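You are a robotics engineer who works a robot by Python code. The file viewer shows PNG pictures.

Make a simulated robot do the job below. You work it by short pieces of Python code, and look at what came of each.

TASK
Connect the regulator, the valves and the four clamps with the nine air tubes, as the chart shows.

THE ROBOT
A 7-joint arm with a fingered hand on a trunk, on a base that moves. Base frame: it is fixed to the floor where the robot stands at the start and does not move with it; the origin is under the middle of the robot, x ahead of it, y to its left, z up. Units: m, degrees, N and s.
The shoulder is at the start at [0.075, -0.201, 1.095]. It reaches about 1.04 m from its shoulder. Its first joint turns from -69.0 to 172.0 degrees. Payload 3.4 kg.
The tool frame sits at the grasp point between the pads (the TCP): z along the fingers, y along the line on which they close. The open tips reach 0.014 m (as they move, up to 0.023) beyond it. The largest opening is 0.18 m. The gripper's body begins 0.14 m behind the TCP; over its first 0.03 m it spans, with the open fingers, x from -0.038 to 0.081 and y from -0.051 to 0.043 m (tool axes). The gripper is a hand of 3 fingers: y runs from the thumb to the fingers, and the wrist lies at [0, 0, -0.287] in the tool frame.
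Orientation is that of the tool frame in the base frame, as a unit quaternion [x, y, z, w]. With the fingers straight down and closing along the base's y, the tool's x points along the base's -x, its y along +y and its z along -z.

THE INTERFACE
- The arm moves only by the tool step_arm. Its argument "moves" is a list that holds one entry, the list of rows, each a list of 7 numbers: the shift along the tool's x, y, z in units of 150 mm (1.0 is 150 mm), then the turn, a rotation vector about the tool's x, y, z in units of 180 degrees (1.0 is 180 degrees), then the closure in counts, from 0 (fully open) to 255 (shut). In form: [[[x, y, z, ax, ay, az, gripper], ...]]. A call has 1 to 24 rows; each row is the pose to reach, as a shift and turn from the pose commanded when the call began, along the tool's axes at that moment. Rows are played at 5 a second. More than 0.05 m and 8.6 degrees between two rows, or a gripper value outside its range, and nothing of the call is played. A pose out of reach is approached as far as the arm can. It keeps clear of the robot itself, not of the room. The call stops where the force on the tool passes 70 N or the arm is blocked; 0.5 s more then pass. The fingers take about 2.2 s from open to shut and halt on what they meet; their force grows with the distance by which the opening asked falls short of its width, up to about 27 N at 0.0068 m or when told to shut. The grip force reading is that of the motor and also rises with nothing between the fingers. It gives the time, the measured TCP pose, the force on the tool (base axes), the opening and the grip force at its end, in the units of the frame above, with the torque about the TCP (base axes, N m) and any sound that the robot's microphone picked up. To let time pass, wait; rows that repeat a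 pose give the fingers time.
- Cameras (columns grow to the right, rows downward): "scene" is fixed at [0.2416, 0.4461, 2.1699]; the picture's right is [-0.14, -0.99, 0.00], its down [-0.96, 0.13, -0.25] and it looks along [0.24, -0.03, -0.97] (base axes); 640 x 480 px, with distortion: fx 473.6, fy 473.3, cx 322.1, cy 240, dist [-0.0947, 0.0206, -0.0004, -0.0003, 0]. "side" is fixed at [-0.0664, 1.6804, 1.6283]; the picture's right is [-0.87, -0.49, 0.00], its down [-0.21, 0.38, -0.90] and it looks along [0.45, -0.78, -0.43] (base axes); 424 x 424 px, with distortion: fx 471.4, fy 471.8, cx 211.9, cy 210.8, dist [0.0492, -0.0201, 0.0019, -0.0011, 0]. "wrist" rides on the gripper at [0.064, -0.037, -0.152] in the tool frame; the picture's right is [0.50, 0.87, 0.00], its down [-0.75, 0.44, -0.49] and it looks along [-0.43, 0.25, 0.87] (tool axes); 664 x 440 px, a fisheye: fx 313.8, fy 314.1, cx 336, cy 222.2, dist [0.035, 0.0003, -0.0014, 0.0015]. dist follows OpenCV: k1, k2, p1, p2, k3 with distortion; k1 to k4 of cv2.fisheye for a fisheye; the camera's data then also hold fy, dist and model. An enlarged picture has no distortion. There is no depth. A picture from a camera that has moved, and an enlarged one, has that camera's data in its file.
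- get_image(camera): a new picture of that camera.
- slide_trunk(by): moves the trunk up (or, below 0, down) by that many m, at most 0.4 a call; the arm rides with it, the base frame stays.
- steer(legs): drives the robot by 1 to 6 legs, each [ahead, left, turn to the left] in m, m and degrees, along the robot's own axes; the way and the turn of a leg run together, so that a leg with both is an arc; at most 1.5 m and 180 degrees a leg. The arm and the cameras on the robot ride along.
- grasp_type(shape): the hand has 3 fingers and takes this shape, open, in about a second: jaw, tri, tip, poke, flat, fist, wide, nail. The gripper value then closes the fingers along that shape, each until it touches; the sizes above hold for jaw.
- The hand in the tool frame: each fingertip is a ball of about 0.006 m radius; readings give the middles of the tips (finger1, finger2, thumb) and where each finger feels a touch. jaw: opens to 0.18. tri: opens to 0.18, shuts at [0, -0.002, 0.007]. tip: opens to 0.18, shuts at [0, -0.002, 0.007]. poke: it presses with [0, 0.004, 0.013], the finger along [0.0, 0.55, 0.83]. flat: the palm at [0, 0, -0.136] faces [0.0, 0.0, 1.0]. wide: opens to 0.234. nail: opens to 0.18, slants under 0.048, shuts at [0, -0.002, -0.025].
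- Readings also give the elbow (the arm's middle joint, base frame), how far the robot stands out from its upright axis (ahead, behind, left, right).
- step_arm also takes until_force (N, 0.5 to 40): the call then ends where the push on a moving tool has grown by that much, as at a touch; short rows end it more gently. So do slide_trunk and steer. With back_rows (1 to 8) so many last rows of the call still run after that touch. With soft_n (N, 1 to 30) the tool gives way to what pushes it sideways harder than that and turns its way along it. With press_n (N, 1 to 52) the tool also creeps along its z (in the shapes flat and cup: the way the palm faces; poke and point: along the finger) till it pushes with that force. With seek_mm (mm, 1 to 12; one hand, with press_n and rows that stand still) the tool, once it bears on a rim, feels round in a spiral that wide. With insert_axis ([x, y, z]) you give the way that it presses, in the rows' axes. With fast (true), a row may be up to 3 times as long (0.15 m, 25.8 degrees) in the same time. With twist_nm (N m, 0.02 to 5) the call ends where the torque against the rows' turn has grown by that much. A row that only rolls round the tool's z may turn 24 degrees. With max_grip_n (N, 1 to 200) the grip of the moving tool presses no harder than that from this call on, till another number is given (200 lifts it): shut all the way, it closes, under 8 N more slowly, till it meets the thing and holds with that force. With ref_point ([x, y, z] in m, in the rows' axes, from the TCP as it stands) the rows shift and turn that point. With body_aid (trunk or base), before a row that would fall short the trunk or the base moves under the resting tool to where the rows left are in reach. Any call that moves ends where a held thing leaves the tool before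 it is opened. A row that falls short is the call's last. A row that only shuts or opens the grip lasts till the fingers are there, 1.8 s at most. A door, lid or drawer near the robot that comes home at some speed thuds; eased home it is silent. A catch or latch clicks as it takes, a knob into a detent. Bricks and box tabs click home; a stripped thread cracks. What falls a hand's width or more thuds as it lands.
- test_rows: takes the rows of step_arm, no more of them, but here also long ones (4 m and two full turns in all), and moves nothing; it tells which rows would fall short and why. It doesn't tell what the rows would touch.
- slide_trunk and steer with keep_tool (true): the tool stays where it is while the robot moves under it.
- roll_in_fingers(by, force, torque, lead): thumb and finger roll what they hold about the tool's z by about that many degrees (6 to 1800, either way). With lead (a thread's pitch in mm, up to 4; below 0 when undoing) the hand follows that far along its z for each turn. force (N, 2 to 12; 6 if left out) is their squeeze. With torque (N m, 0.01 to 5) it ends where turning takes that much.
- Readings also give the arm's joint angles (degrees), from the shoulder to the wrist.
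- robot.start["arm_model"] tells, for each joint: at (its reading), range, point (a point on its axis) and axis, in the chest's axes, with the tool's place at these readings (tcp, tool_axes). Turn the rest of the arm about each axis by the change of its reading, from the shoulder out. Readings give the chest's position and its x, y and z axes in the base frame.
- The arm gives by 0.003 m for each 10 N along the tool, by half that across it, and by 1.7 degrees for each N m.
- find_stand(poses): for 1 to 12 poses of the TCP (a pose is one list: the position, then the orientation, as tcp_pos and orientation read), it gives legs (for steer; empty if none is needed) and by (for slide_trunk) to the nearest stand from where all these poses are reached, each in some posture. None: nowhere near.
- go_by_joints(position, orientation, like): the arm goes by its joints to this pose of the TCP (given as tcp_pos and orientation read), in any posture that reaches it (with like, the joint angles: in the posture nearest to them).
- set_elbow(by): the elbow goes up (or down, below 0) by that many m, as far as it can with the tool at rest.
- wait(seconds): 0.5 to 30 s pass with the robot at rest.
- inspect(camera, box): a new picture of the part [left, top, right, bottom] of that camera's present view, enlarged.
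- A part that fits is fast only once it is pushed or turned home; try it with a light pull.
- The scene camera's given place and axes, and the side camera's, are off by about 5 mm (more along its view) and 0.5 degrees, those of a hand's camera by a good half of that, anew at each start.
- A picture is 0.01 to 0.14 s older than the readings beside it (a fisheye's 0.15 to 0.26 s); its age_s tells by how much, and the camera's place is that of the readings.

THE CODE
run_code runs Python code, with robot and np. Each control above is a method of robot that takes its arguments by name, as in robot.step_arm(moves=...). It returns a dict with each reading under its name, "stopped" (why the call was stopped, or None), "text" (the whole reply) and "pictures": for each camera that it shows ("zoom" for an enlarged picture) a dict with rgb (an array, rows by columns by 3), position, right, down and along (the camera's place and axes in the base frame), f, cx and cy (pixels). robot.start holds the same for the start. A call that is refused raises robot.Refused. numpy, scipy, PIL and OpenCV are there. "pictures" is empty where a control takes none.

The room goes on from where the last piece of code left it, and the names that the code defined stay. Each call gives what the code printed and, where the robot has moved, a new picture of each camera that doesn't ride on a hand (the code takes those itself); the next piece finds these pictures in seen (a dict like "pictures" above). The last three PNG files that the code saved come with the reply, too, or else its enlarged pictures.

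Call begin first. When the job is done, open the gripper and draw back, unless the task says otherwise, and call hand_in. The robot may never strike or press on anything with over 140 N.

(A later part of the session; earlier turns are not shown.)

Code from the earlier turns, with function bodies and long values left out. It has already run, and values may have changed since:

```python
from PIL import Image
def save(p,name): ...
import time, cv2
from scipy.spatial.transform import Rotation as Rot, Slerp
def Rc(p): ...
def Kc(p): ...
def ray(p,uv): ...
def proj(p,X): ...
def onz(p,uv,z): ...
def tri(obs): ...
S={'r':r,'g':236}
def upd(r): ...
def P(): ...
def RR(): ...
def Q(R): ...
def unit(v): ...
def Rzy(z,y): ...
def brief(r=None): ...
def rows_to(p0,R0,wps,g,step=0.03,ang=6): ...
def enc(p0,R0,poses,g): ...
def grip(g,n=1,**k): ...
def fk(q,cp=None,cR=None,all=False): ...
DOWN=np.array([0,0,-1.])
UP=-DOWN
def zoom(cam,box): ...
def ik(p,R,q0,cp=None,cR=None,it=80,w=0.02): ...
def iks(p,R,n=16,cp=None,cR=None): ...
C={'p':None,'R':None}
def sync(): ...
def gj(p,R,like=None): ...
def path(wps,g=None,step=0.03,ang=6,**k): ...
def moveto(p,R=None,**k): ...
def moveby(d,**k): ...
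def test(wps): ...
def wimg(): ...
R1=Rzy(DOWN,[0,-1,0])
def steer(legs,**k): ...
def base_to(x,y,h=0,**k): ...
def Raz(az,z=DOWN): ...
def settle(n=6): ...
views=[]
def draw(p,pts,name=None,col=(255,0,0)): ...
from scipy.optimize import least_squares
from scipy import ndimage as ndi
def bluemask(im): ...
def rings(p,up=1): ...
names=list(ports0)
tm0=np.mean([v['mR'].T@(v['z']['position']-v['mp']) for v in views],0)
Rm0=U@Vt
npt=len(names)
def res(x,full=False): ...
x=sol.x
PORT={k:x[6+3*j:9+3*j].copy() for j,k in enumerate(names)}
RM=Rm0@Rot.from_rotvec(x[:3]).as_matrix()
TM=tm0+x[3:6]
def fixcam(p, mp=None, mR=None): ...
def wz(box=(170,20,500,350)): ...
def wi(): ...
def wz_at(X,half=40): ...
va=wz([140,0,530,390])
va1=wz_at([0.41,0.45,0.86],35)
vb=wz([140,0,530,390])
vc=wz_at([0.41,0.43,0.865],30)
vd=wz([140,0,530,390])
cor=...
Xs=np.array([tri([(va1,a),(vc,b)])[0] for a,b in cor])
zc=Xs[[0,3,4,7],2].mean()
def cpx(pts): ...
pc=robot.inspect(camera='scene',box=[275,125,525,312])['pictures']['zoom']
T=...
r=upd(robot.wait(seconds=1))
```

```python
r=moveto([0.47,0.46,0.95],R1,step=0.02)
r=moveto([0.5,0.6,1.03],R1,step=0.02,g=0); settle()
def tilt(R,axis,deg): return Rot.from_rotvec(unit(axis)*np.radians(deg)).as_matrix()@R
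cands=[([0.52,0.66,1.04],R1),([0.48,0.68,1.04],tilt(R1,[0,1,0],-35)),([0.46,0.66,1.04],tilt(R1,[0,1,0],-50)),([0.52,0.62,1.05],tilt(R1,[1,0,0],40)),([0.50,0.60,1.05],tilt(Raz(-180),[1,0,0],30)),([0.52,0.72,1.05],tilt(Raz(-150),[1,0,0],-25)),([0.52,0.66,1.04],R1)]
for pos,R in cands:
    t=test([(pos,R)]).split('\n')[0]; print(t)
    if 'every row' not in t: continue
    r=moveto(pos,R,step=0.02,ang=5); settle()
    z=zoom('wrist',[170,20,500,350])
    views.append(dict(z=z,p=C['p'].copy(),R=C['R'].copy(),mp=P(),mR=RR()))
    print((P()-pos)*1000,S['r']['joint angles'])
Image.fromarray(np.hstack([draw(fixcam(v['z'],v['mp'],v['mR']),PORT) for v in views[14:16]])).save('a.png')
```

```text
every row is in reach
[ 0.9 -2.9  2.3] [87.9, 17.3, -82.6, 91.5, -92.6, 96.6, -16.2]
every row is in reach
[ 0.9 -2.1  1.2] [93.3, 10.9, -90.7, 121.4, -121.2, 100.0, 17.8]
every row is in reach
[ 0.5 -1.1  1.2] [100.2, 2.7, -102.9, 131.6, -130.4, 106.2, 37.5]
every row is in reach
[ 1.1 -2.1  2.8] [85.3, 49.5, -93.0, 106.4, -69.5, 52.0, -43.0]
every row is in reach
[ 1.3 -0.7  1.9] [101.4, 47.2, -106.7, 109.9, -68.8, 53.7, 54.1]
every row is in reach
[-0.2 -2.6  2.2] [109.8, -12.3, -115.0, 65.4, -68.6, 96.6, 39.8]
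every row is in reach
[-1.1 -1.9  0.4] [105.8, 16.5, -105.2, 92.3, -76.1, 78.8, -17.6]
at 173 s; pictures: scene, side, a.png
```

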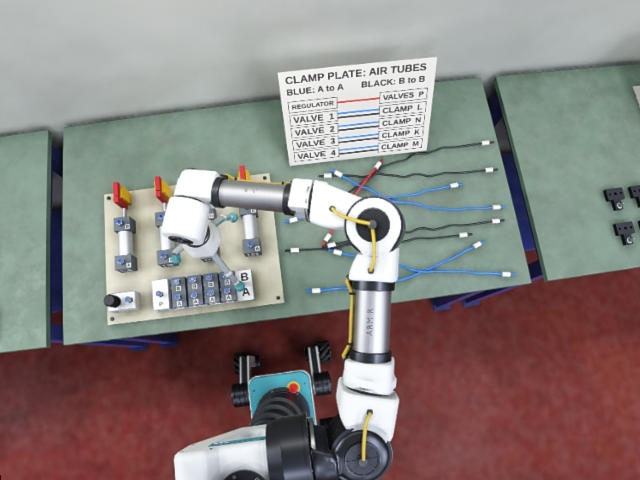

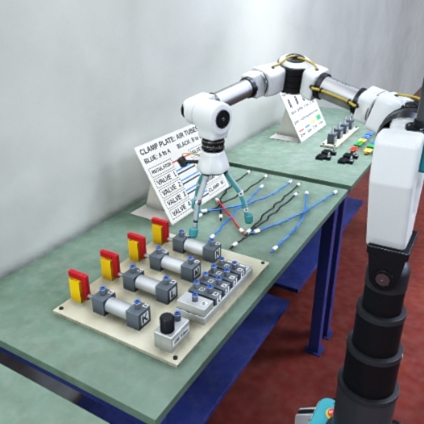

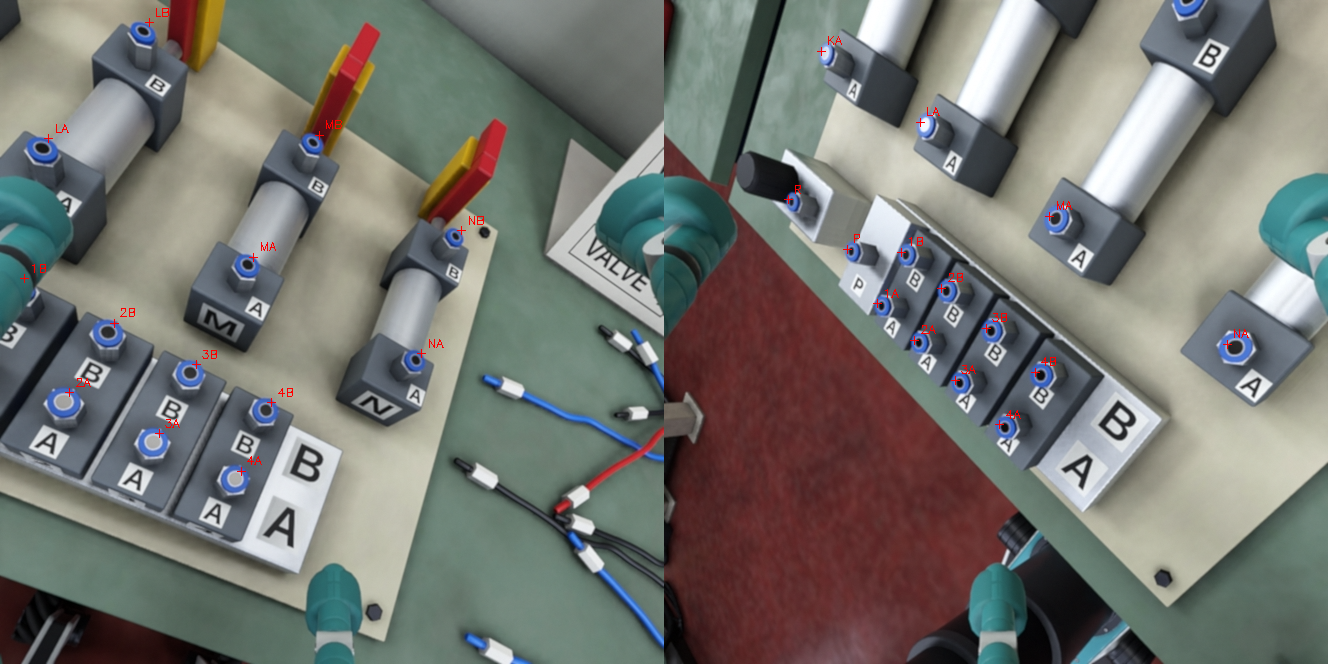

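```python
obs=[]
for i,v in enumerate(views):
    d=rings(v['z']); pz=fixcam(v['z'],v['mp']+v['mR']@[0,0,0.006],v['mR'])
    for j,k in enumerate(names):
        u=proj(pz,PORT[k]-[0,0,0.006]); dd=np.linalg.norm(d[:,:2]-u,axis=1)
        if dd.min()<10: obs.append((i,j,*d[dd.argmin(),:2]))
obs=np.array(obs); print(len(obs),np.bincount(obs[:,0].astype(int)))
nv=len(views)
x0=np.r_[x[:6+3*npt],np.zeros(6*nv)]
def res2(x):
    e=res(x); e[-3:]*=0.3; return e
sol=least_squares(res2,x0,loss='soft_l1',x_scale=0.001); x=sol.x
print('rms',res(x,True).std(),'mount',np.degrees(x[:3]),x[3:6]*1000)
PORT={k:x[6+3*j:9+3*j].copy() for j,k in enumerate(names)}
for k in PORT: print(k,PORT[k])
dv=x[6+3*npt:].reshape(-1,6);print(np.c_[dv[:,:3]*1000,np.degrees(dv[:,3:])])
RM=Rm0@Rot.from_rotvec(x[:3]).as_matrix();TM=tm0+x[3:6];print(TM)
cov=np.linalg.inv(sol.jac.T@sol.jac);print(np.sqrt(np.diag(cov))[:12]*1000)
```

```text
247 [15 11 13 16 14 15 11 14 13 16 14 15  8 13 12 14 12 13  8]
rms 0.08259153640493276 mount [-0.3271  0.209   0.241 ] [-0.9451  0.7375  6.1272]
R [0.4589 0.9307 0.9253]
P [0.4629 0.8456 0.9254]
1A [0.4474 0.7958 0.9254]
1B [0.4894 0.7953 0.9252]
2A [0.4468 0.7508 0.9252]
2B [0.4889 0.7503 0.9253]
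3A [0.4463 0.7057 0.9253]
3B [0.4884 0.7053 0.9253]
4A [0.4458 0.6607 0.9253]
4B [0.4879 0.6602 0.9253]
KA [0.5671 0.9444 0.9284]
LA [0.5657 0.8244 0.9283]
MA [0.5644 0.7044 0.9283]
NA [0.5631 0.5843 0.9282]
KB [0.6792 0.9432 0.9287]
LB [0.6778 0.8232 0.9283]
MB [0.6765 0.7031 0.9283]
NB [0.6751 0.5832 0.9283]
[[ 0.5615 -0.8246 -0.965   0.0185 -0.071  -0.0079]
 [-0.4666 -0.0703  0.2882 -0.0018 -0.0016 -0.006 ]
 [-0.5756 -0.4062  0.5108 -0.0526  0.0406 -0.0116]
 [-0.1419  0.1562 -0.4712  0.0537 -0.0043  0.0139]
 [-0.0221  0.2685  0.1641  0.034   0.0132  0.0093]
 [ 0.0797  0.3294 -0.5007 -0.0345  0.0019 -0.036 ]
 [-0.2041  0.8786  0.5713  0.0361  0.0193 -0.0055]
 [ 0.8513  0.9197 -0.4114  0.0262 -0.0329  0.0754]
 [ 0.4088  0.1002 -0.5103  0.039  -0.0015 -0.0195]
 [-0.0055  0.4898  0.1807 -0.0975  0.0241  0.0421]
 [-0.48   -0.2002  0.0618  0.0156  0.0046 -0.0286]
 [ 0.1769 -1.3633 -0.0494 -0.0241  0.0466  0.031 ]
 [-0.0006  0.3883 -0.3765  0.0361  0.0024  0.0654]
 [-0.2988  0.2203  0.6843  0.0121 -0.0108 -0.0758]
 [ 0.1431 -0.7439  0.9618 -0.017  -0.0838 -0.0922]
 [-0.4883  0.1334 -0.5247 -0.0013 -0.0003 -0.0089]
 [-0.4966 -1.3034 -0.1419 -0.0343 -0.0206  0.0036]
 [ 0.9685 -0.2188  0.1796 -0.0116 -0.0198 -0.0092]
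 [ 0.5638  0.0238  0.3561  0.0008 -0.0199 -0.0076]]
[ 0.062  -0.0359 -0.1469]
[0.9905 1.1996 1.4915 0.4127 0.386  0.8406 0.4819 0.5197 0.7335 0.379  0.3844 0.665 ]
at 173 s; pictures: none, as the robot has not moved
```

```python
ZT=0.850
print('edge',onz(fixcam(vd,vd['tp'],vd['tR']),[(190,414),(590,591)],ZT))
def Rgrasp(d,theta,top='thumb',up=UP):
    # d: plug direction; tool z leans theta from -up toward d; the single finger is on the high, front side
    d=unit(d); up=unit(np.array(up)-d*(np.array(up)@d)); th=np.radians(theta)
    z=np.sin(th)*d-np.cos(th)*up; u=np.cos(th)*d+np.sin(th)*up
    R=Rzy(z,-u)
    a={'thumb':0,'f1':-120,'f2':120}[top]
    return R@Rot.from_euler('z',a,degrees=True).as_matrix()
Rg=Rgrasp([0,1,0],45)
print(Rg, Rgrasp([0,1,0],45,'f1')@[0.866,0.5,0])
r=moveto([0.47,0.46,1.0],R1,step=0.025)
print(test([([0.47,0.45,0.92],Rg),([0.47,0.45,0.86],Rg)]))
r=moveto([0.47,0.45,0.92],Rg,g=215,step=0.02); settle()
r=moveto([0.47,0.45,0.885],Rg,step=0.01)
r=moveto([0.47,0.45,0.85],Rg,step=0.002,until_force=2.5); brief(); print(r['fingertips'])
print([ (P()+RR()@t) for t in r['fingertips']])
save(wz([230,110,440,290]),'a.png')
u=proj(robot.start['pictures']['side'],P()); save(zoom('side',[u[0]-35,u[1]-45,u[0]+35,u[1]+25]),'b.png')
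```

```text
edge [[0.3586 0.5077 0.85  ]
 [0.354  0.0453 0.85  ]]
[[ 1.      0.      0.    ]
 [ 0.     -0.7071  0.7071]
 [ 0.     -0.7071 -0.7071]] [0.     0.7071 0.7071]
every row is in reach
fingertips at the last pose, as now bent (base frame): [[0.553, 0.42, 0.821], [0.385, 0.42, 0.822], [0.469, 0.522, 0.923]]
STOP stopped in row 11: the force on the tool changed by as much as was asked; the commanded pose now lies on the row's line, as far along as the tool got
t 182.9 pos [0.4684, 0.4489, 0.8701] q [0.924, -0.003, 0.0, -0.383] F [0.4, 0.5, -0.1]  w 0.029 ff 0.1 J [67.7, 69.5, -105.5, 101.7, -50.1, 40.2, -91.9] stop stopped in row 11: the force on the tool changed by as much as was asked; the commanded pose now lies on the row's line, as far along as the tool got
    ['touch: [[0.0152, 0.0126, 0.0136], [-0.0157, 0.0133, 0.0141], -]', "stopped in row 11: the force on the tool changed by as much as was asked; the commanded pose now lies on the row's line, as far along as the tool got"]
[[0.0174, 0.0103, 0.0073], [-0.0182, 0.0104, 0.007], [-0.0001, -0.0208, 0.0074]]
[array([0.4858, 0.4467, 0.8576]), array([0.4502, 0.4466, 0.8578]), array([0.4684, 0.4688, 0.8796])]
at 183 s; pictures: scene, side, a.png, b.png
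```

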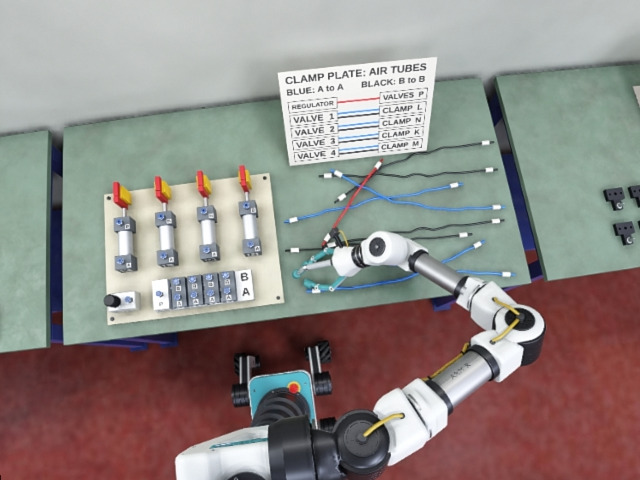

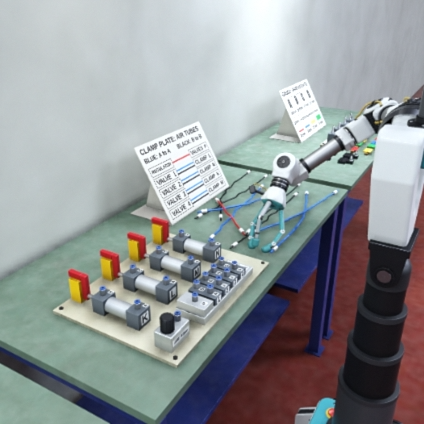

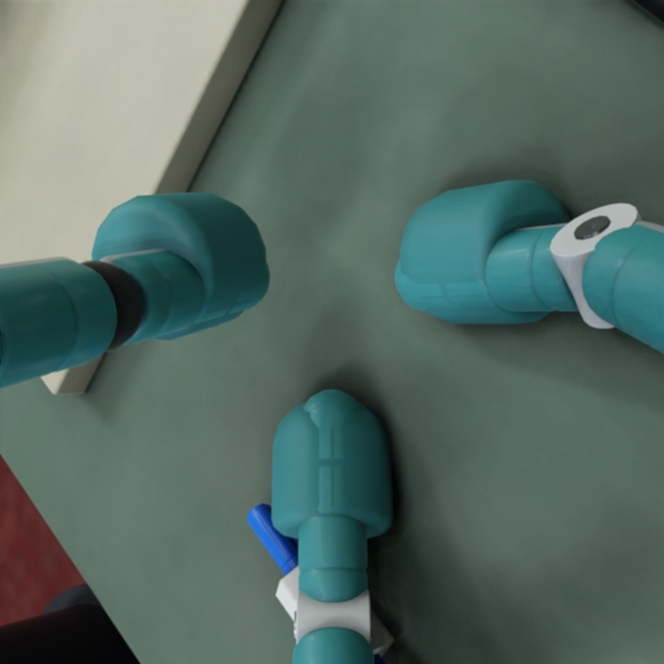

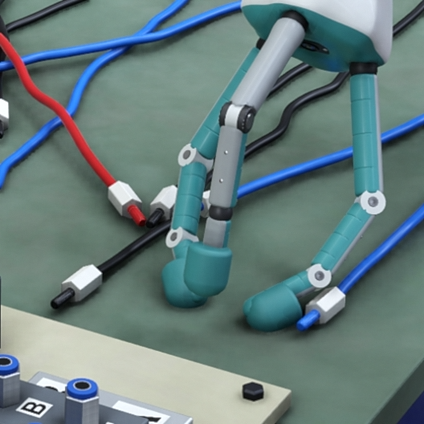

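```python
r=moveby([0,0,0.05],step=0.015)
va1c=fixcam(va1,va1['tp'],va1['tR']);vcc=fixcam(vc,vc['tp'],vc['tR'])
Xs=np.array([tri([(va1c,a),(vcc,b)])[0] for a,b in cor]);cen=Xs[[0,3,4,7]].mean(0);d=Xs[:4].mean(0)-Xs[4:].mean(0);d[2]=0;d=unit(d);print(cen,d)
def whitemask(im,thr=None):
    f=im.astype(float); mx=f.max(2); mn=f.min(2)
    return (mn>(thr or 125))&(mx-mn<28)
def sleeve_on_plane(p,X,z,show=None):
    m=ndi.binary_opening(whitemask(p['rgb']),iterations=2); lab,n=ndi.label(m); u=proj(p,X)
    best=None
    for i in range(1,n+1):
        y,x=np.nonzero(lab==i)
        if len(x)<150: continue
        dd=np.hypot(x.mean()-u[0],y.mean()-u[1])
        if best is None or dd<best[0]: best=(dd,x,y)
    _,x,y=best
    return onz(p,(x.mean(),y.mean()),z)
c0=np.r_[cen[:2],ZT+0.006]
def grasp_pose(c,d,theta,top='thumb',back=0.005,dz=0.0):
    # side fingertips (at the pinch) come beside the sleeve's axis, 'back' behind its middle
    R=Rgrasp(d,theta,top); th=np.radians(theta); d=unit(d); up=unit(UP-d*d[2]); u=np.cos(th)*d+np.sin(th)*up
    mid=np.array(c)-d*back+up*dz
    return mid+0.0075*u-0.007*R[:,2],R
pg,Rg=grasp_pose(c0,d,50)
print(pg)
r=moveto(pg+[0,0,0.03],Rg,g=222,step=0.015); settle(); brief()
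z1=wz([230,110,440,290]); print(sleeve_on_plane(z1,c0,ZT+0.006))
draw(z1,{'c':c0,'t':c0+0.027*d},'a.png')
```

```text
[0.4218 0.4235 0.8564] [0.0656 0.9978 0.    ]
[0.4215 0.418  0.8662]
t 186.2 pos [0.4213, 0.4172, 0.8944] q [0.906, -0.028, 0.015, -0.422] F [0.1, 0.3, 0.0] [0.05, -0.08, 0.26] w 0.0221 ff 0.1 J [61.5, 80.7, -103.0, 109.5, -42.7, 38.5, -101.7] stop None
[0.4184 0.424  0.856 ]
at 186 s; pictures: scene, side, a.png
```

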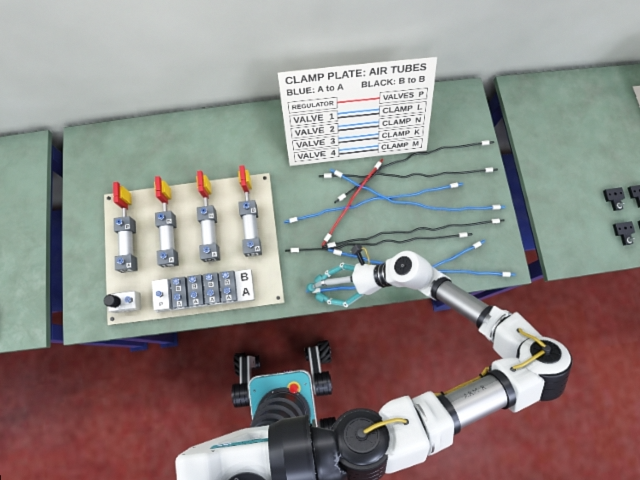

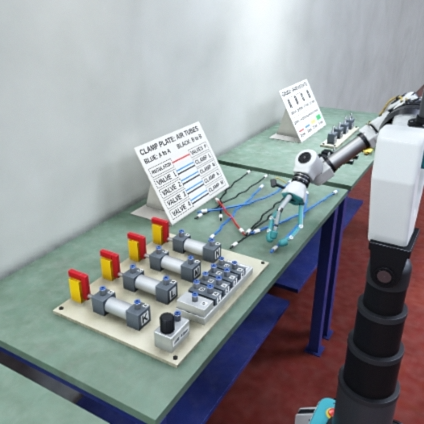

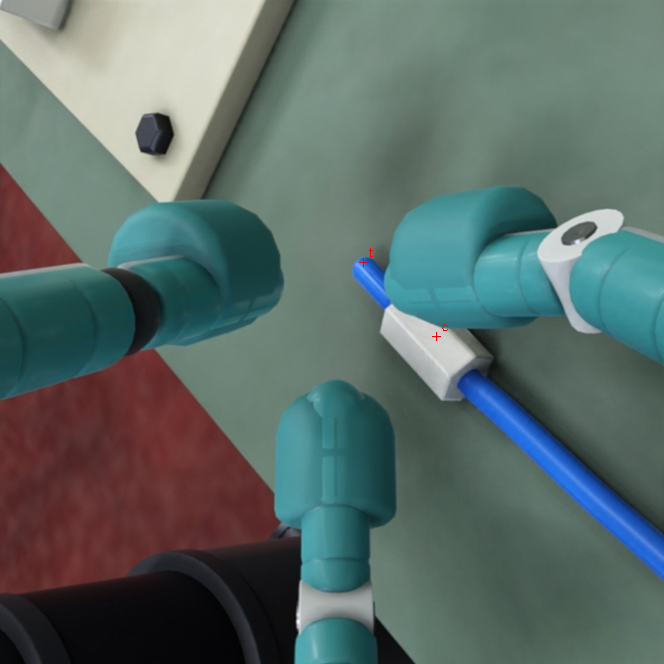

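```python
def sidez(X,h=30,cam='side'):
    u=proj(robot.start['pictures'][cam],X); W,H=(424,424) if cam=='side' else (640,480)
    hx=h*W/H
    u=np.clip(u,[hx,h],[W-hx,H-h])
    return zoom(cam,[u[0]-hx,u[1]-h,u[0]+hx,u[1]+h])
def hcat(ims,name,H=500):
    ims=[(i['rgb'] if isinstance(i,dict) else i).astype('uint8') for i in ims]
    Image.fromarray(np.hstack([cv2.resize(i,(int(i.shape[1]*H/i.shape[0]),H),interpolation=cv2.INTER_AREA if i.shape[0]>H else cv2.INTER_CUBIC) for i in ims])).save(name)
WB=[270,130,400,260]
r=moveto(pg+[0,0,0.008],Rg,step=0.008); settle()
r=moveto(pg+[0,0,-0.004],Rg,step=0.001,until_force=3); brief()
i1=wz(WB)
r=grip(236,3); brief(); print(r['fingertips'])
i2=wz(WB)
hcat([i1,i2,sidez(P(),20)],'a.png')
```

```text
STOP stopped in row 10: the force on the tool changed by as much as was asked; the commanded pose now lies on the row's line, as far along as the tool got
t 190.4 pos [0.4217, 0.417, 0.8665] q [0.906, -0.028, 0.016, -0.423] F [-0.4, 0.2, 3.2]  w 0.0216 ff 0.1 J [58.3, 78.5, -103.0, 106.7, -40.1, 37.0, -106.2] stop stopped in row 10: the force on the tool changed by as much as was asked; the commanded pose now lies on the row's line, as far along as the tool got
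    ['touch: [[0.0127, 0.0101, 0.0152], [-0.0125, 0.0109, 0.0147], -]', "stopped in row 10: the force on the tool changed by as much as was asked; the commanded pose now lies on the row's line, as far along as the tool got"]
t 192.0 pos [0.422, 0.4174, 0.8675] q [0.906, -0.028, 0.015, -0.423] F [0.4, -0.7, 0.8] [0.08, -0.43, 0.73] w 0.0159 ff 0.0 J [58.2, 78.5, -103.1, 106.7, -40.2, 36.9, -106.2] stop None
    ['touch: [[0.0045, 0.0039, 0.0068], [-0.0054, 0.0039, 0.0063], -]']
[[0.0086, 0.0019, 0.0062], [-0.0095, 0.0022, 0.0052], [0.0007, -0.0079, 0.005]]
at 192 s; pictures: scene, side, a.png
```

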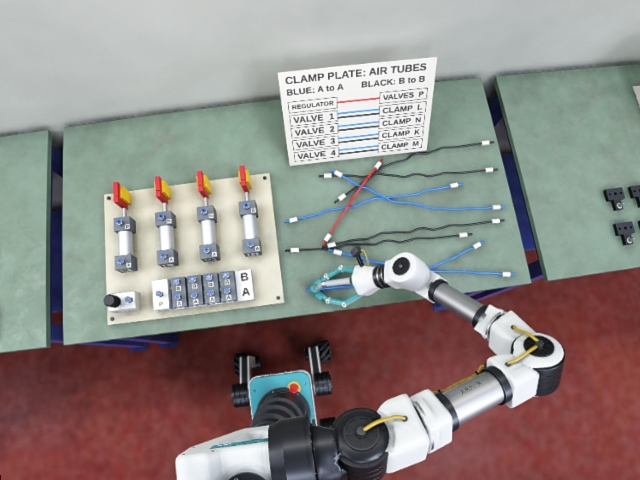

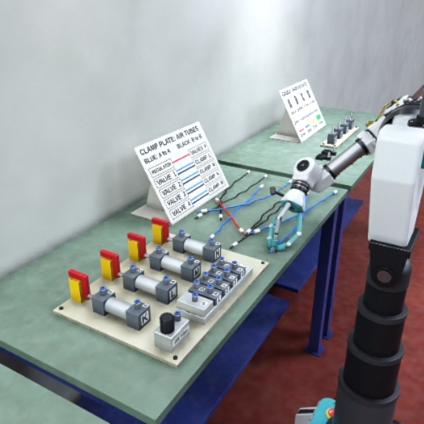

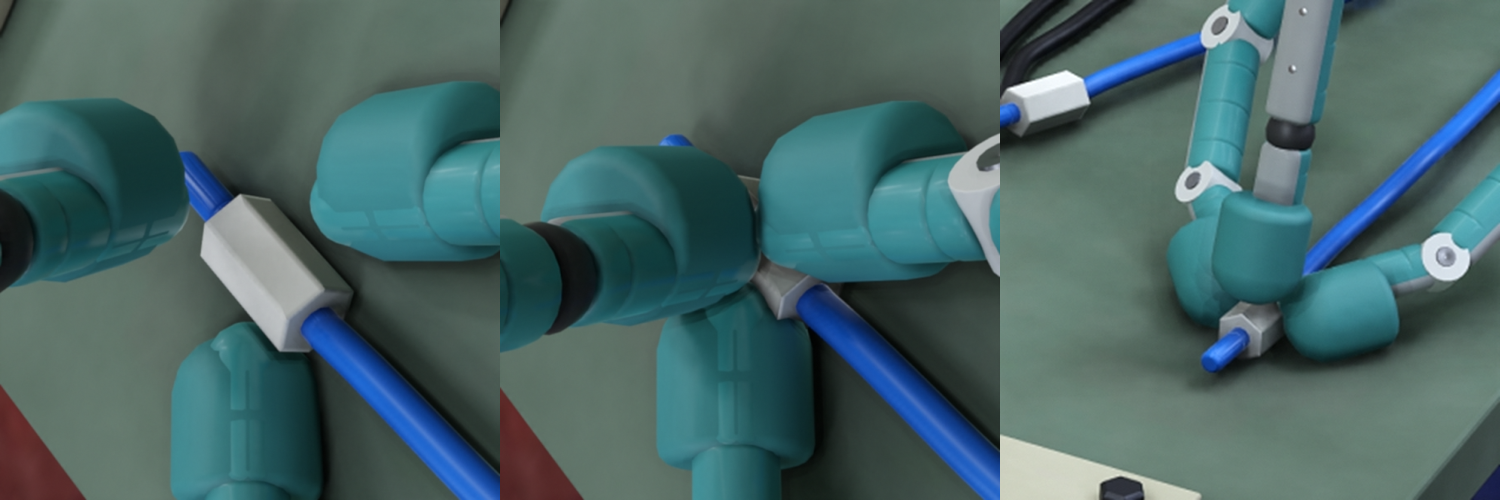

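```python
def fing():
    r=S['r']; t=[l for l in r['text'].split('\n') if l.startswith('touch')]
    print('w',r['gripper_width'],'ff',r['finger_force'],'F',r.get('mean force',r['force']),'tips',(np.array(r['fingertips'])*1000).round(1).tolist(),t)
r=grip(220,2); fing()
r=moveby([0,0,-0.002],step=0.001); r=grip(220,3); fing(); print(P())
for g in [226,231,236,241]:
    r=moveby([0,0,-0.0006],g=g); r=grip(g,3); fing(); print(P())
i2=wz(WB)
hcat([i2,sidez(P(),20)],'a.png')
```

```text
w 0.0257 ff 0.0 F [-0.01, 0.53, 3.62] tips [[17.2, 8.9, 7.5], [-17.1, 9.6, 6.7], [0.1, -18.8, 7.2]] ['touch: [[0.0148, 0.0126, 0.0143], [-0.0151, 0.0121, 0.014], -]']
w 0.0248 ff 0.0 F [-0.31, -0.36, 9.05] tips [[15.1, 9.4, 7.1], [-16.9, 8.7, 6.8], [0.1, -18.8, 7.2]] ['touch: [[0.0139, 0.0116, 0.0148], [-0.015, 0.0116, 0.0152], -]']
[0.4244 0.419  0.8677]
w 0.0212 ff 0.1 F [0.25, 0.17, 5.76] tips [[13.7, 7.2, 8.0], [-13.2, 7.9, 7.2], [0.0, -16.8, 7.2]] ['touch: [[0.0118, 0.011, 0.0139], [-0.0117, 0.0112, 0.0135], -]']
[0.4236 0.4164 0.8673]
w 0.0172 ff 0.2 F [-0.31, 0.82, 7.17] tips [[13.0, 7.2, 7.3], [-12.9, 7.1, 7.2], [0.8, -14.7, 7.1]] ['touch: [[0.0112, 0.0105, 0.014], [-0.0099, 0.0102, 0.0136], -]']
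[0.4235 0.4181 0.8668]
w 0.0145 ff 0.0 F [0.32, 0.81, 7.27] tips [[13.2, 6.2, 5.7], [-11.4, 5.6, 7.4], [-0.2, -12.5, 6.3]] ['touch: [[0.0092, 0.0083, 0.012], [-0.0098, 0.0079, 0.0124], -]']
[0.4231 0.4176 0.8671]
w 0.0124 ff 10.0 F [-0.2, 0.09, 6.15] tips [[8.6, 1.0, 5.7], [-9.5, 1.4, 5.1], [-0.4, -6.4, 3.9]] ['touch: [[0.0056, 0.0017, 0.0069], [-0.0049, 0.0029, 0.0052], [-0.0001, -0.0034, 0.0061]]']
[0.4224 0.4178 0.8634]
at 204 s; pictures: scene, side, a.png
```

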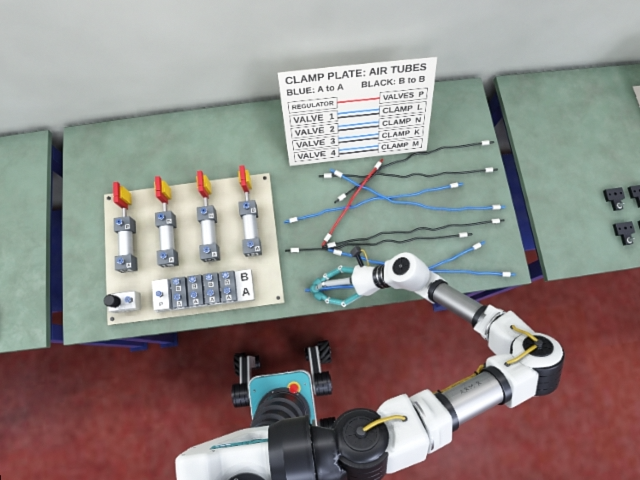

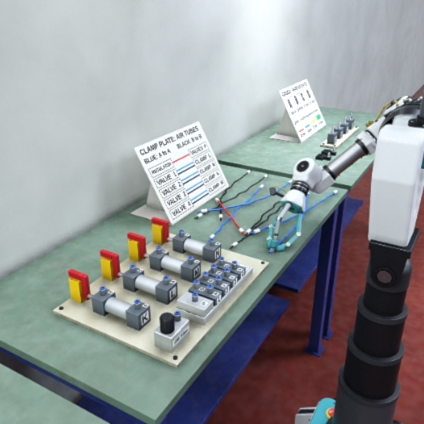

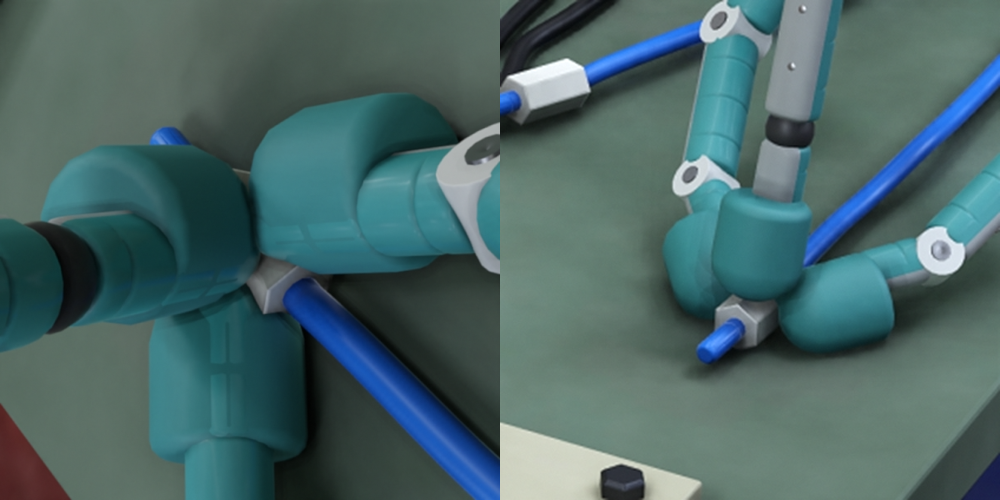

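```python
r=moveby([0,0,0.012],step=0.002); brief(); fing()
i2=wz(WB)
hcat([i2,sidez(P(),20)],'a.png')
```

```text
STOP stopped in row 7: the held thing left the tool; the commanded pose is now the measured one
t 205.3 pos [0.4232, 0.418, 0.8726] q [0.905, -0.028, 0.014, -0.423] F [0.1, -0.1, 0.4]  w 0.0104 ff 0.0 J [58.3, 78.8, -102.6, 107.2, -40.6, 37.1, -105.5] stop stopped in row 7: the held thing left the tool; the commanded pose is now the measured one
    ['touch: [[0.0051, 0.0085, 0.0093], [-0.0056, 0.0077, 0.0089], -]', 'stopped in row 7: the held thing left the tool; the commanded pose is now the measured one']
w 0.0104 ff 0.0 F [0.1, -0.1, 0.4] tips [[10.9, 6.1, 7.2], [-10.6, 5.9, 7.3], [0.2, -10.7, 7.7]] ['touch: [[0.0051, 0.0085, 0.0093], [-0.0056, 0.0077, 0.0089], -]']
at 205 s; pictures: scene, side, a.png
```

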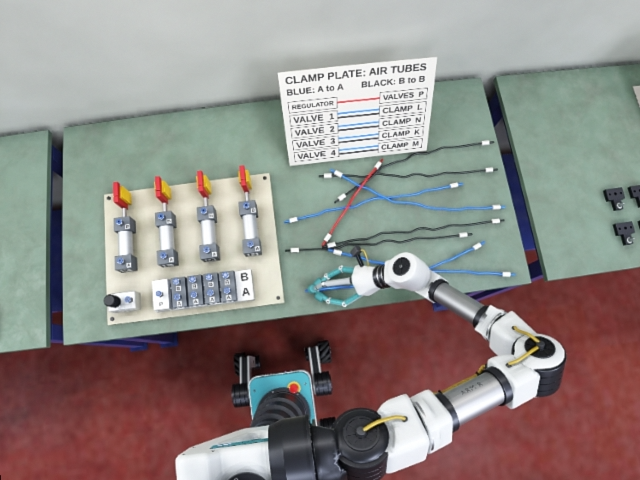

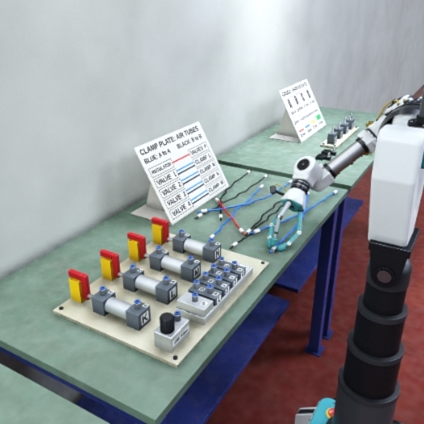

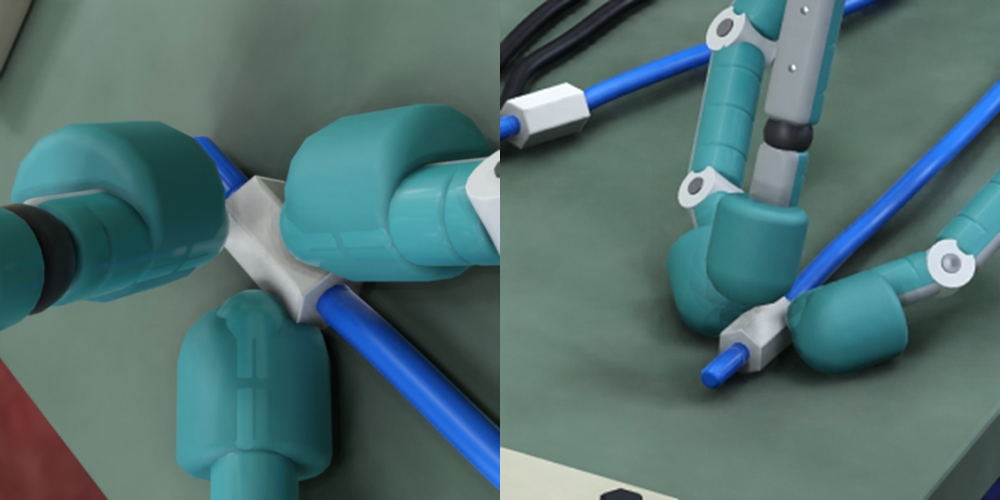

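```python
r=grip(205,1)
r=moveby([0,0,0.05],step=0.015)
RA=Rzy(DOWN,np.cross(UP,d))   # tool y = -base x
print(RA, test([(c0+[0,0,0.06],RA)]))
r=moveto(c0+[0.03,0,0.07],RA,step=0.02,g=190); settle(); brief()
z1=wz([230,110,440,290]); c1=sleeve_on_plane(z1,c0,ZT+0.006); print(c1)
draw(z1,{'c':c1,'t':c1+0.027*d},'a.png')
```

```text
[[-0.0656 -0.9978  0.    ]
 [-0.9978  0.0656  0.    ]
 [-0.      0.     -1.    ]] every row is in reach
fingertips at the last pose, as now bent (base frame): [[0.407, 0.403, 0.906], [0.41, 0.445, 0.906], [0.444, 0.422, 0.906]]
t 212.6 pos [0.4507, 0.4245, 0.9228] q [-0.684, 0.73, 0.002, -0.001] F [0.2, 0.3, 1.3] [0.15, 0.26, 0.14] w 0.0455 ff 0.1 J [85.8, 54.5, -98.3, 116.8, -98.3, 80.5, 66.8] stop None
[0.4221 0.43   0.856 ]
at 213 s; pictures: scene, side, a.png
```

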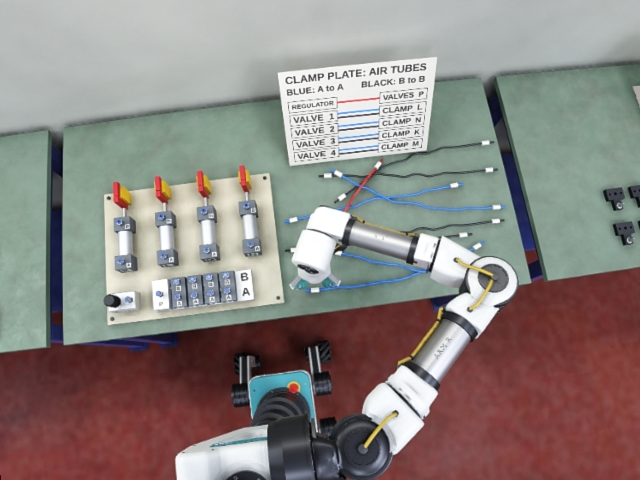

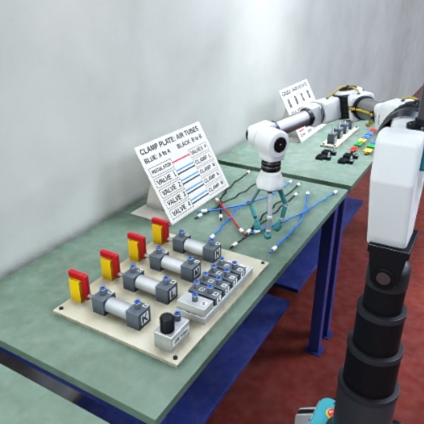

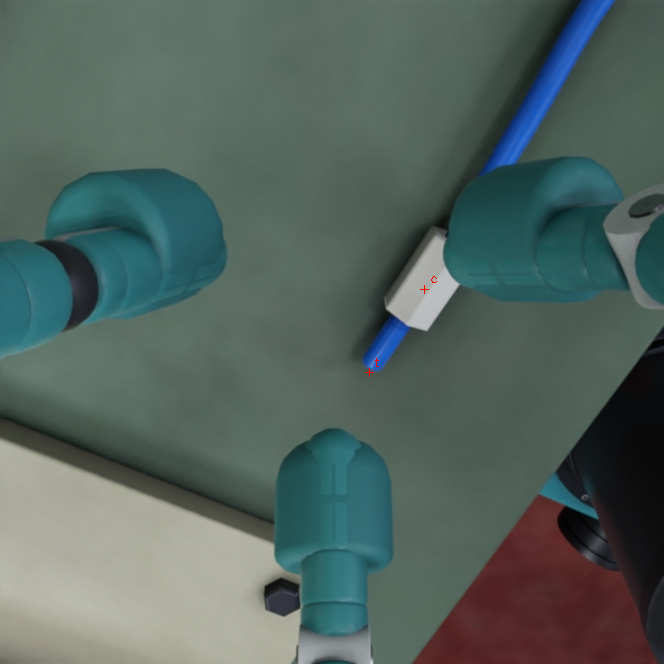

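```python
c1=np.array([0.4218,0.4275,ZT+0.006])
pa=c1+0.004*RA[:,1]; pa[2]=ZT+0.014
r=moveto(pa+[0,0,0.02],RA,g=200,step=0.015); settle()
r=moveto(pa+[0,0,-0.004],RA,step=0.002,until_force=2.5); fing(); print(P())
r=grip(255,2,max_grip_n=10); fing(); i1=wz(WB); s1=sidez(P(),20)
r=moveby([0,0,0.03],step=0.006); fing()
if not r['stopped']:
    r=moveby([0,0,0.07],step=0.01); fing()
i2=wz(WB)
hcat([i1,s1,i2],'a.png')
save(zoom('side',[230,150,360,280]),'b.png')
```

```text
STOP stopped in row 11: the force on the tool changed by as much as was asked; the commanded pose now lies on the row's line, as far along as the tool got
w 0.0393 ff 0.0 F [-0.1, 0.0, 0.3] tips [[23.0, 13.3, 7.4], [-22.1, 12.5, 7.3], [0.5, -26.4, 7.0]] []
[0.4177 0.4279 0.8636]
w 0.0165 ff 3.3 F [0.22, -0.06, 0.55] tips [[14.1, 8.9, 7.7], [-14.1, 9.5, 6.6], [0.4, -13.9, 7.7]] ['touch: [[0.0121, 0.0052, 0.0096], [-0.0105, 0.0052, 0.0097], [0.0002, -0.0119, 0.0114]]']
w 0.0139 ff 7.3 F [-0.1, 0.3, -0.6] tips [[7.4, 5.7, 5.9], [-7.3, 5.7, 5.9], [-0.1, -11.2, 6.3]] ['touch: [[0.0073, 0.002, 0.0111], [-0.0072, 0.0019, 0.0088], [0.0008, -0.0079, 0.008]]']
w 0.0148 ff 6.5 F [-0.5, -0.6, 0.1] tips [[7.9, 6.4, 5.6], [-6.8, 4.8, 6.2], [-0.1, -11.2, 6.3]] ['touch: [[0.0083, 0.0028, 0.0123], [-0.0071, 0.0026, 0.0101], [0.0017, -0.0071, 0.0083]]']
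at 223 s; pictures: scene, side, a.png, b.png
```

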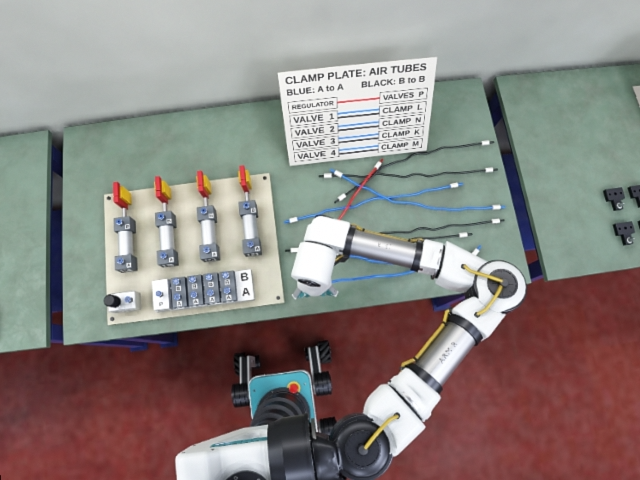

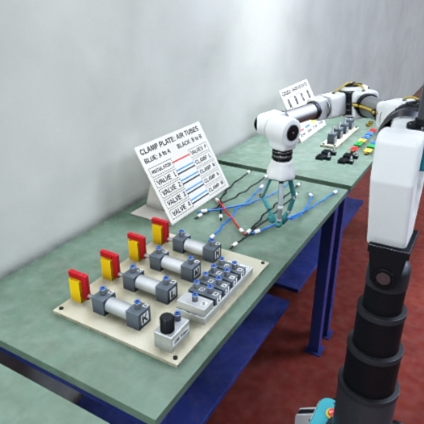

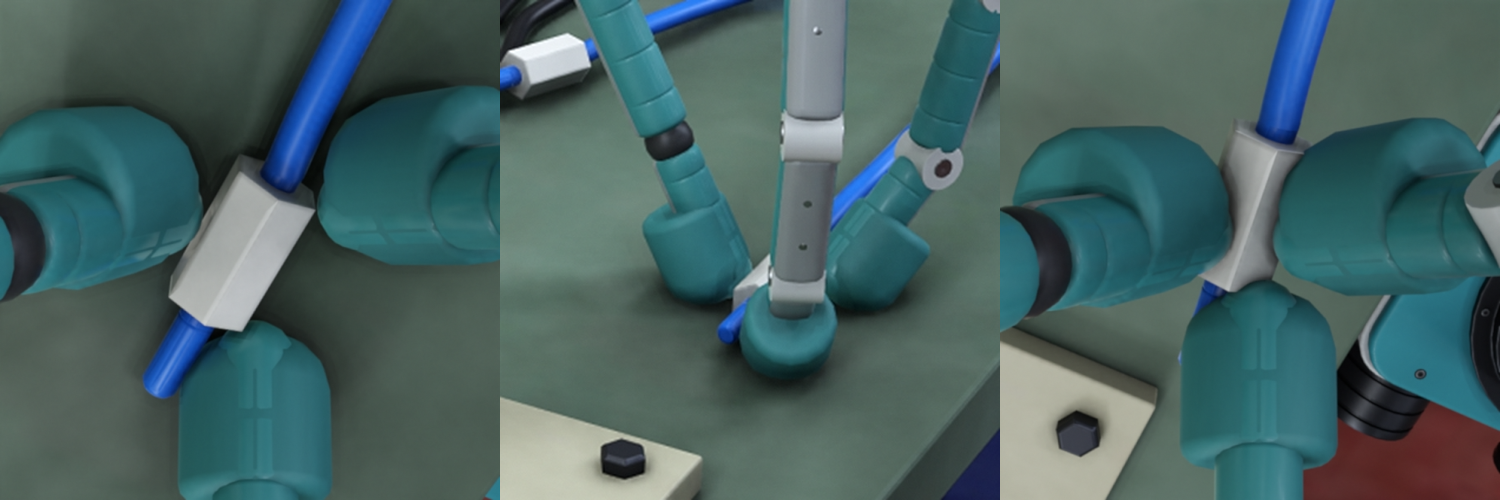

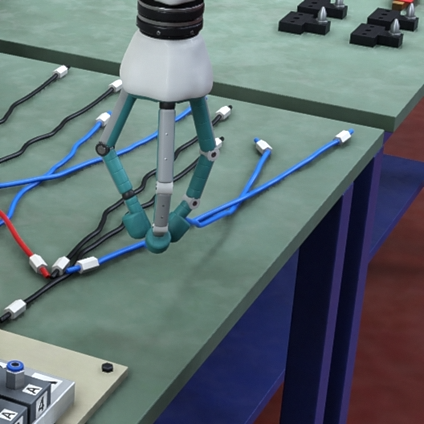

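```python
w=wi(); s=zoom('scene',[280,200,530,330]); sd=zoom('side',[255,175,345,265])
save(w,'a.png'); save(s,'b.png'); save(sd,'c.png')
```

```text
at 223 s; pictures: a.png, b.png, c.png
```

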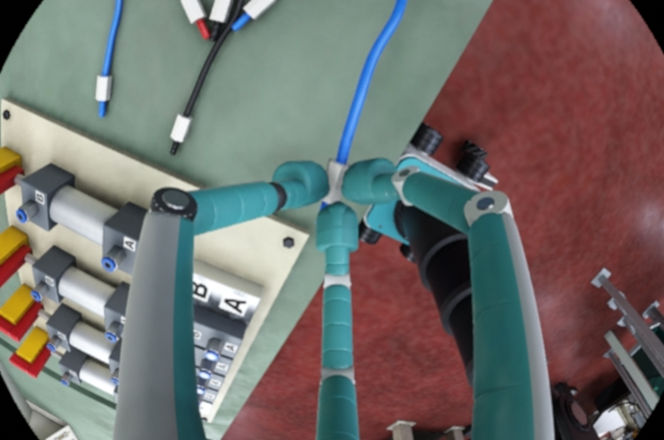

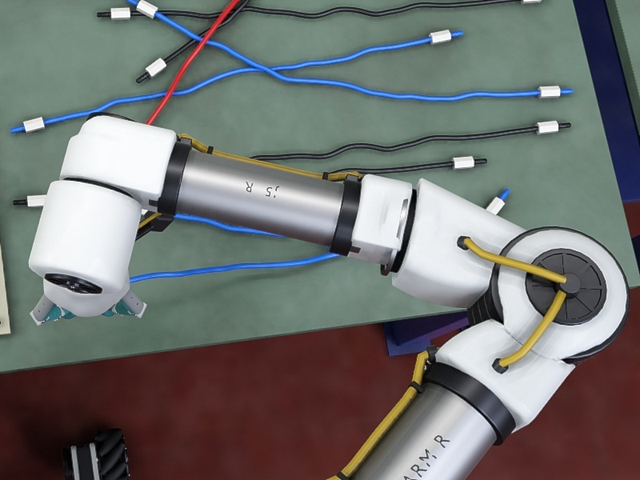

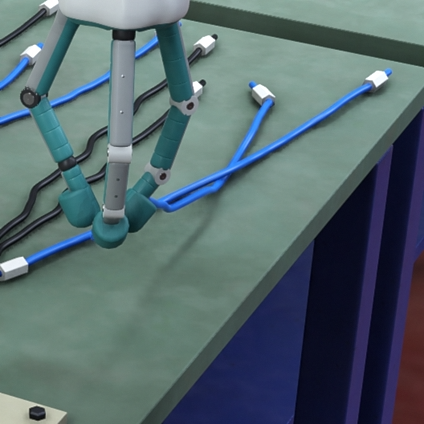

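```python
def rotz(R,deg): return Rot.from_euler('z',deg,degrees=True).as_matrix()@R
RB=rotz(RA,45)
r=moveto([0.36,0.40,0.90],rotz(RA,30),step=0.012,ang=4); fing()
r=moveto([0.315,0.37,0.866],RB,step=0.01,ang=4); fing(); settle()
i1=wi()
r=grip(190,2,max_grip_n=200); fing()
r=moveby([0,0,0.05],step=0.01); settle()
i2=wi()
hcat([i1,i2],'a.png',440)
```

```text
w 0.0136 ff 9.6 F [0.2, -0.5, -0.2] tips [[9.3, 5.4, 6.2], [-6.7, 4.4, 5.7], [-0.1, -11.2, 6.3]] ['touch: [[0.0096, 0.0002, 0.0128], [-0.0083, 0.0013, 0.0114], [0.0002, -0.0082, 0.0084]]']
w 0.0136 ff 10.4 F [-1.0, -0.6, -0.4] tips [[9.3, 5.4, 6.2], [-6.7, 4.4, 5.7], [-0.1, -11.2, 6.3]] ['touch: [[0.0097, 0.0013, 0.0124], [-0.0087, 0.001, 0.0105], [0.0012, -0.0071, 0.0075]]']
w 0.0457 ff 0.0 F [0.24, 0.11, -0.05] tips [[24.9, 13.7, 6.3], [-25.6, 14.7, 7.0], [0.2, -29.3, 7.4]] []
at 231 s; pictures: scene, side, a.png
```

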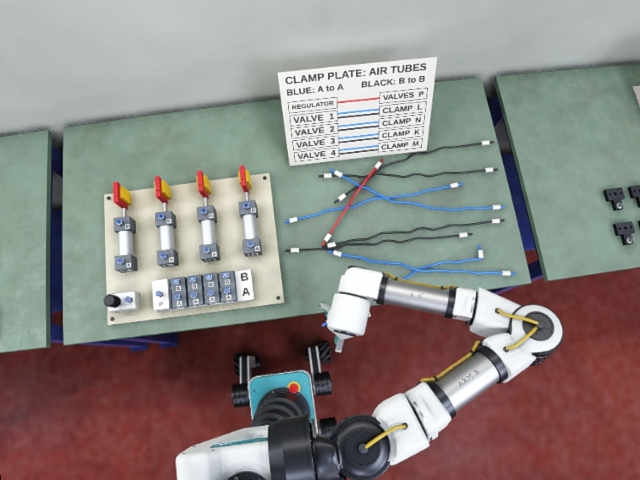

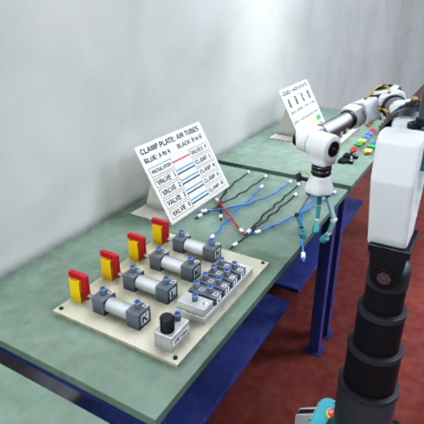

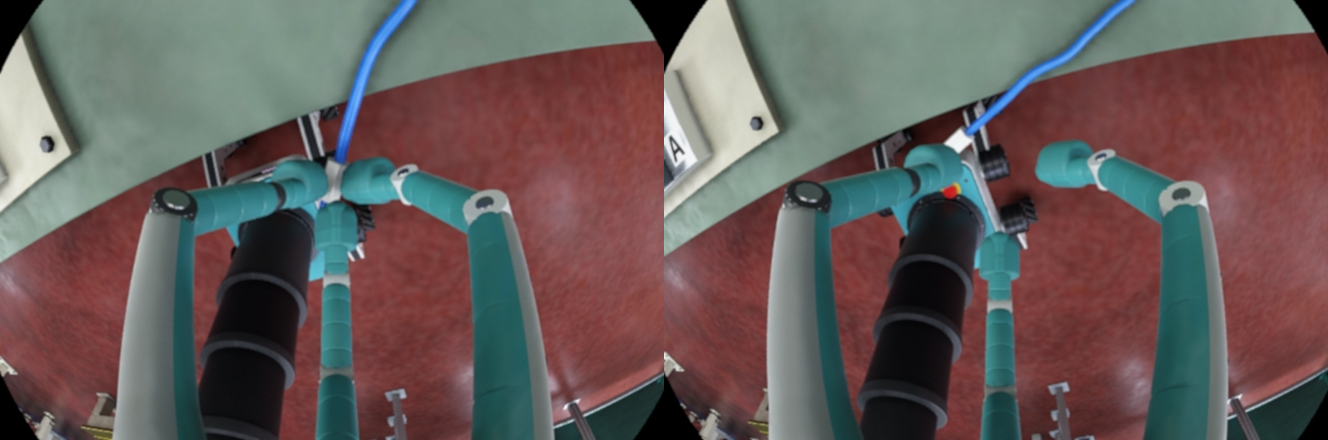

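```python
FIX={}
def calib_fixed(cam,boxes,tol):
    ob=[]
    for b in boxes:
        z=zoom(cam,b); d=rings(z)
        U=proj(z,[PORT[k] for k in names])
        inside=[i for i,u in enumerate(U) if 10<u[0]<z['rgb'].shape[1]-10 and 10<u[1]<z['rgb'].shape[0]-10]
        # common shift
        best=None
        for i in inside:
            for q in d[:,:2]:
                s=q-U[i]
                if np.linalg.norm(s)>45: continue
                sc_=sum(np.min(np.linalg.norm(d[:,:2]-(U[j]+s),axis=1))<tol for j in inside)-np.linalg.norm(s)/100
                if best is None or sc_>best[0]: best=(sc_,s)
        if best is None: continue
        for j in inside:
            dd=np.linalg.norm(d[:,:2]-(U[j]+best[1]),axis=1)
            if dd.min()<tol: ob.append((names[j],(d[dd.argmin(),:2]-[z['cx'],z['cy']])/z['f'],z['f']))
    p0=np.array(z['position']);R0_=Rc(z);U_,_,V_=np.linalg.svd(R0_);R0_=U_@V_
    def f(x):
        R=R0_@Rot.from_rotvec(x[:3]).as_matrix()
        e=[]
        for k,n,ff in ob:
            c=(PORT[k]-p0-x[3:])@R; e+=list((c[:2]/c[2]-n)*ff/0.5)
        return np.r_[e,x[:3]/0.009,x[3:]/0.007]
    s=least_squares(f,np.zeros(6),loss='soft_l1',x_scale=0.001)
    print(cam,len(ob),'rms px',f(s.x)[:-6].std()*0.5,np.degrees(s.x[:3]),s.x[3:]*1000)
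    FIX[cam]=(p0+s.x[3:],R0_@Rot.from_rotvec(s.x[:3]).as_matrix())
calib_fixed('scene',[[100,240,196,312],[170,240,266,312],[100,195,196,267],[185,190,281,262]],6)
calib_fixed('side',[[155,270,225,340],[190,245,260,315],[85,265,155,335],[140,220,210,290],[130,255,200,325]],6)
def fixf(p,cam):
    q=dict(p);q['position'],R=FIX[cam];q['right'],q['down'],q['along']=R[:,0],R[:,1],R[:,2];return q
SC={c:fixf(robot.start['pictures'][c],c) for c in FIX}
def sidez(X,h=30,cam='side'):
    u=proj(SC[cam],X); W,H=(424,424) if cam=='side' else (640,480)
    hx=h*W/H
    u=np.clip(u,[hx,h],[W-hx,H-h])
    return fixf(zoom(cam,[u[0]-hx,u[1]-h,u[0]+hx,u[1]+h]),cam)
def scenez(X,h=30): return sidez(X,h,'scene')
r=grip(60,1)
r=moveto([0.33,0.35,0.93],RB,step=0.015); settle()
X0=np.array([0.335,0.39,0.845])
w1=wz_at(X0,50); s1=sidez(X0,22); 
r=moveto([0.33,0.35,0.93],R1,step=0.015); settle()
w2=wz_at(X0,50)
hcat([w1,w2,s1],'a.png',664)
```

```text
scene 24 rms px 0.1122362068306375 [-0.2177  0.5461  0.3331] [-3.6244 -3.0644 11.9441]
side 29 rms px 0.17938577733670424 [ 0.1385 -0.1433 -0.1245] [ 2.6054 -2.4885 -2.8548]
at 237 s; pictures: scene, side, a.png
```

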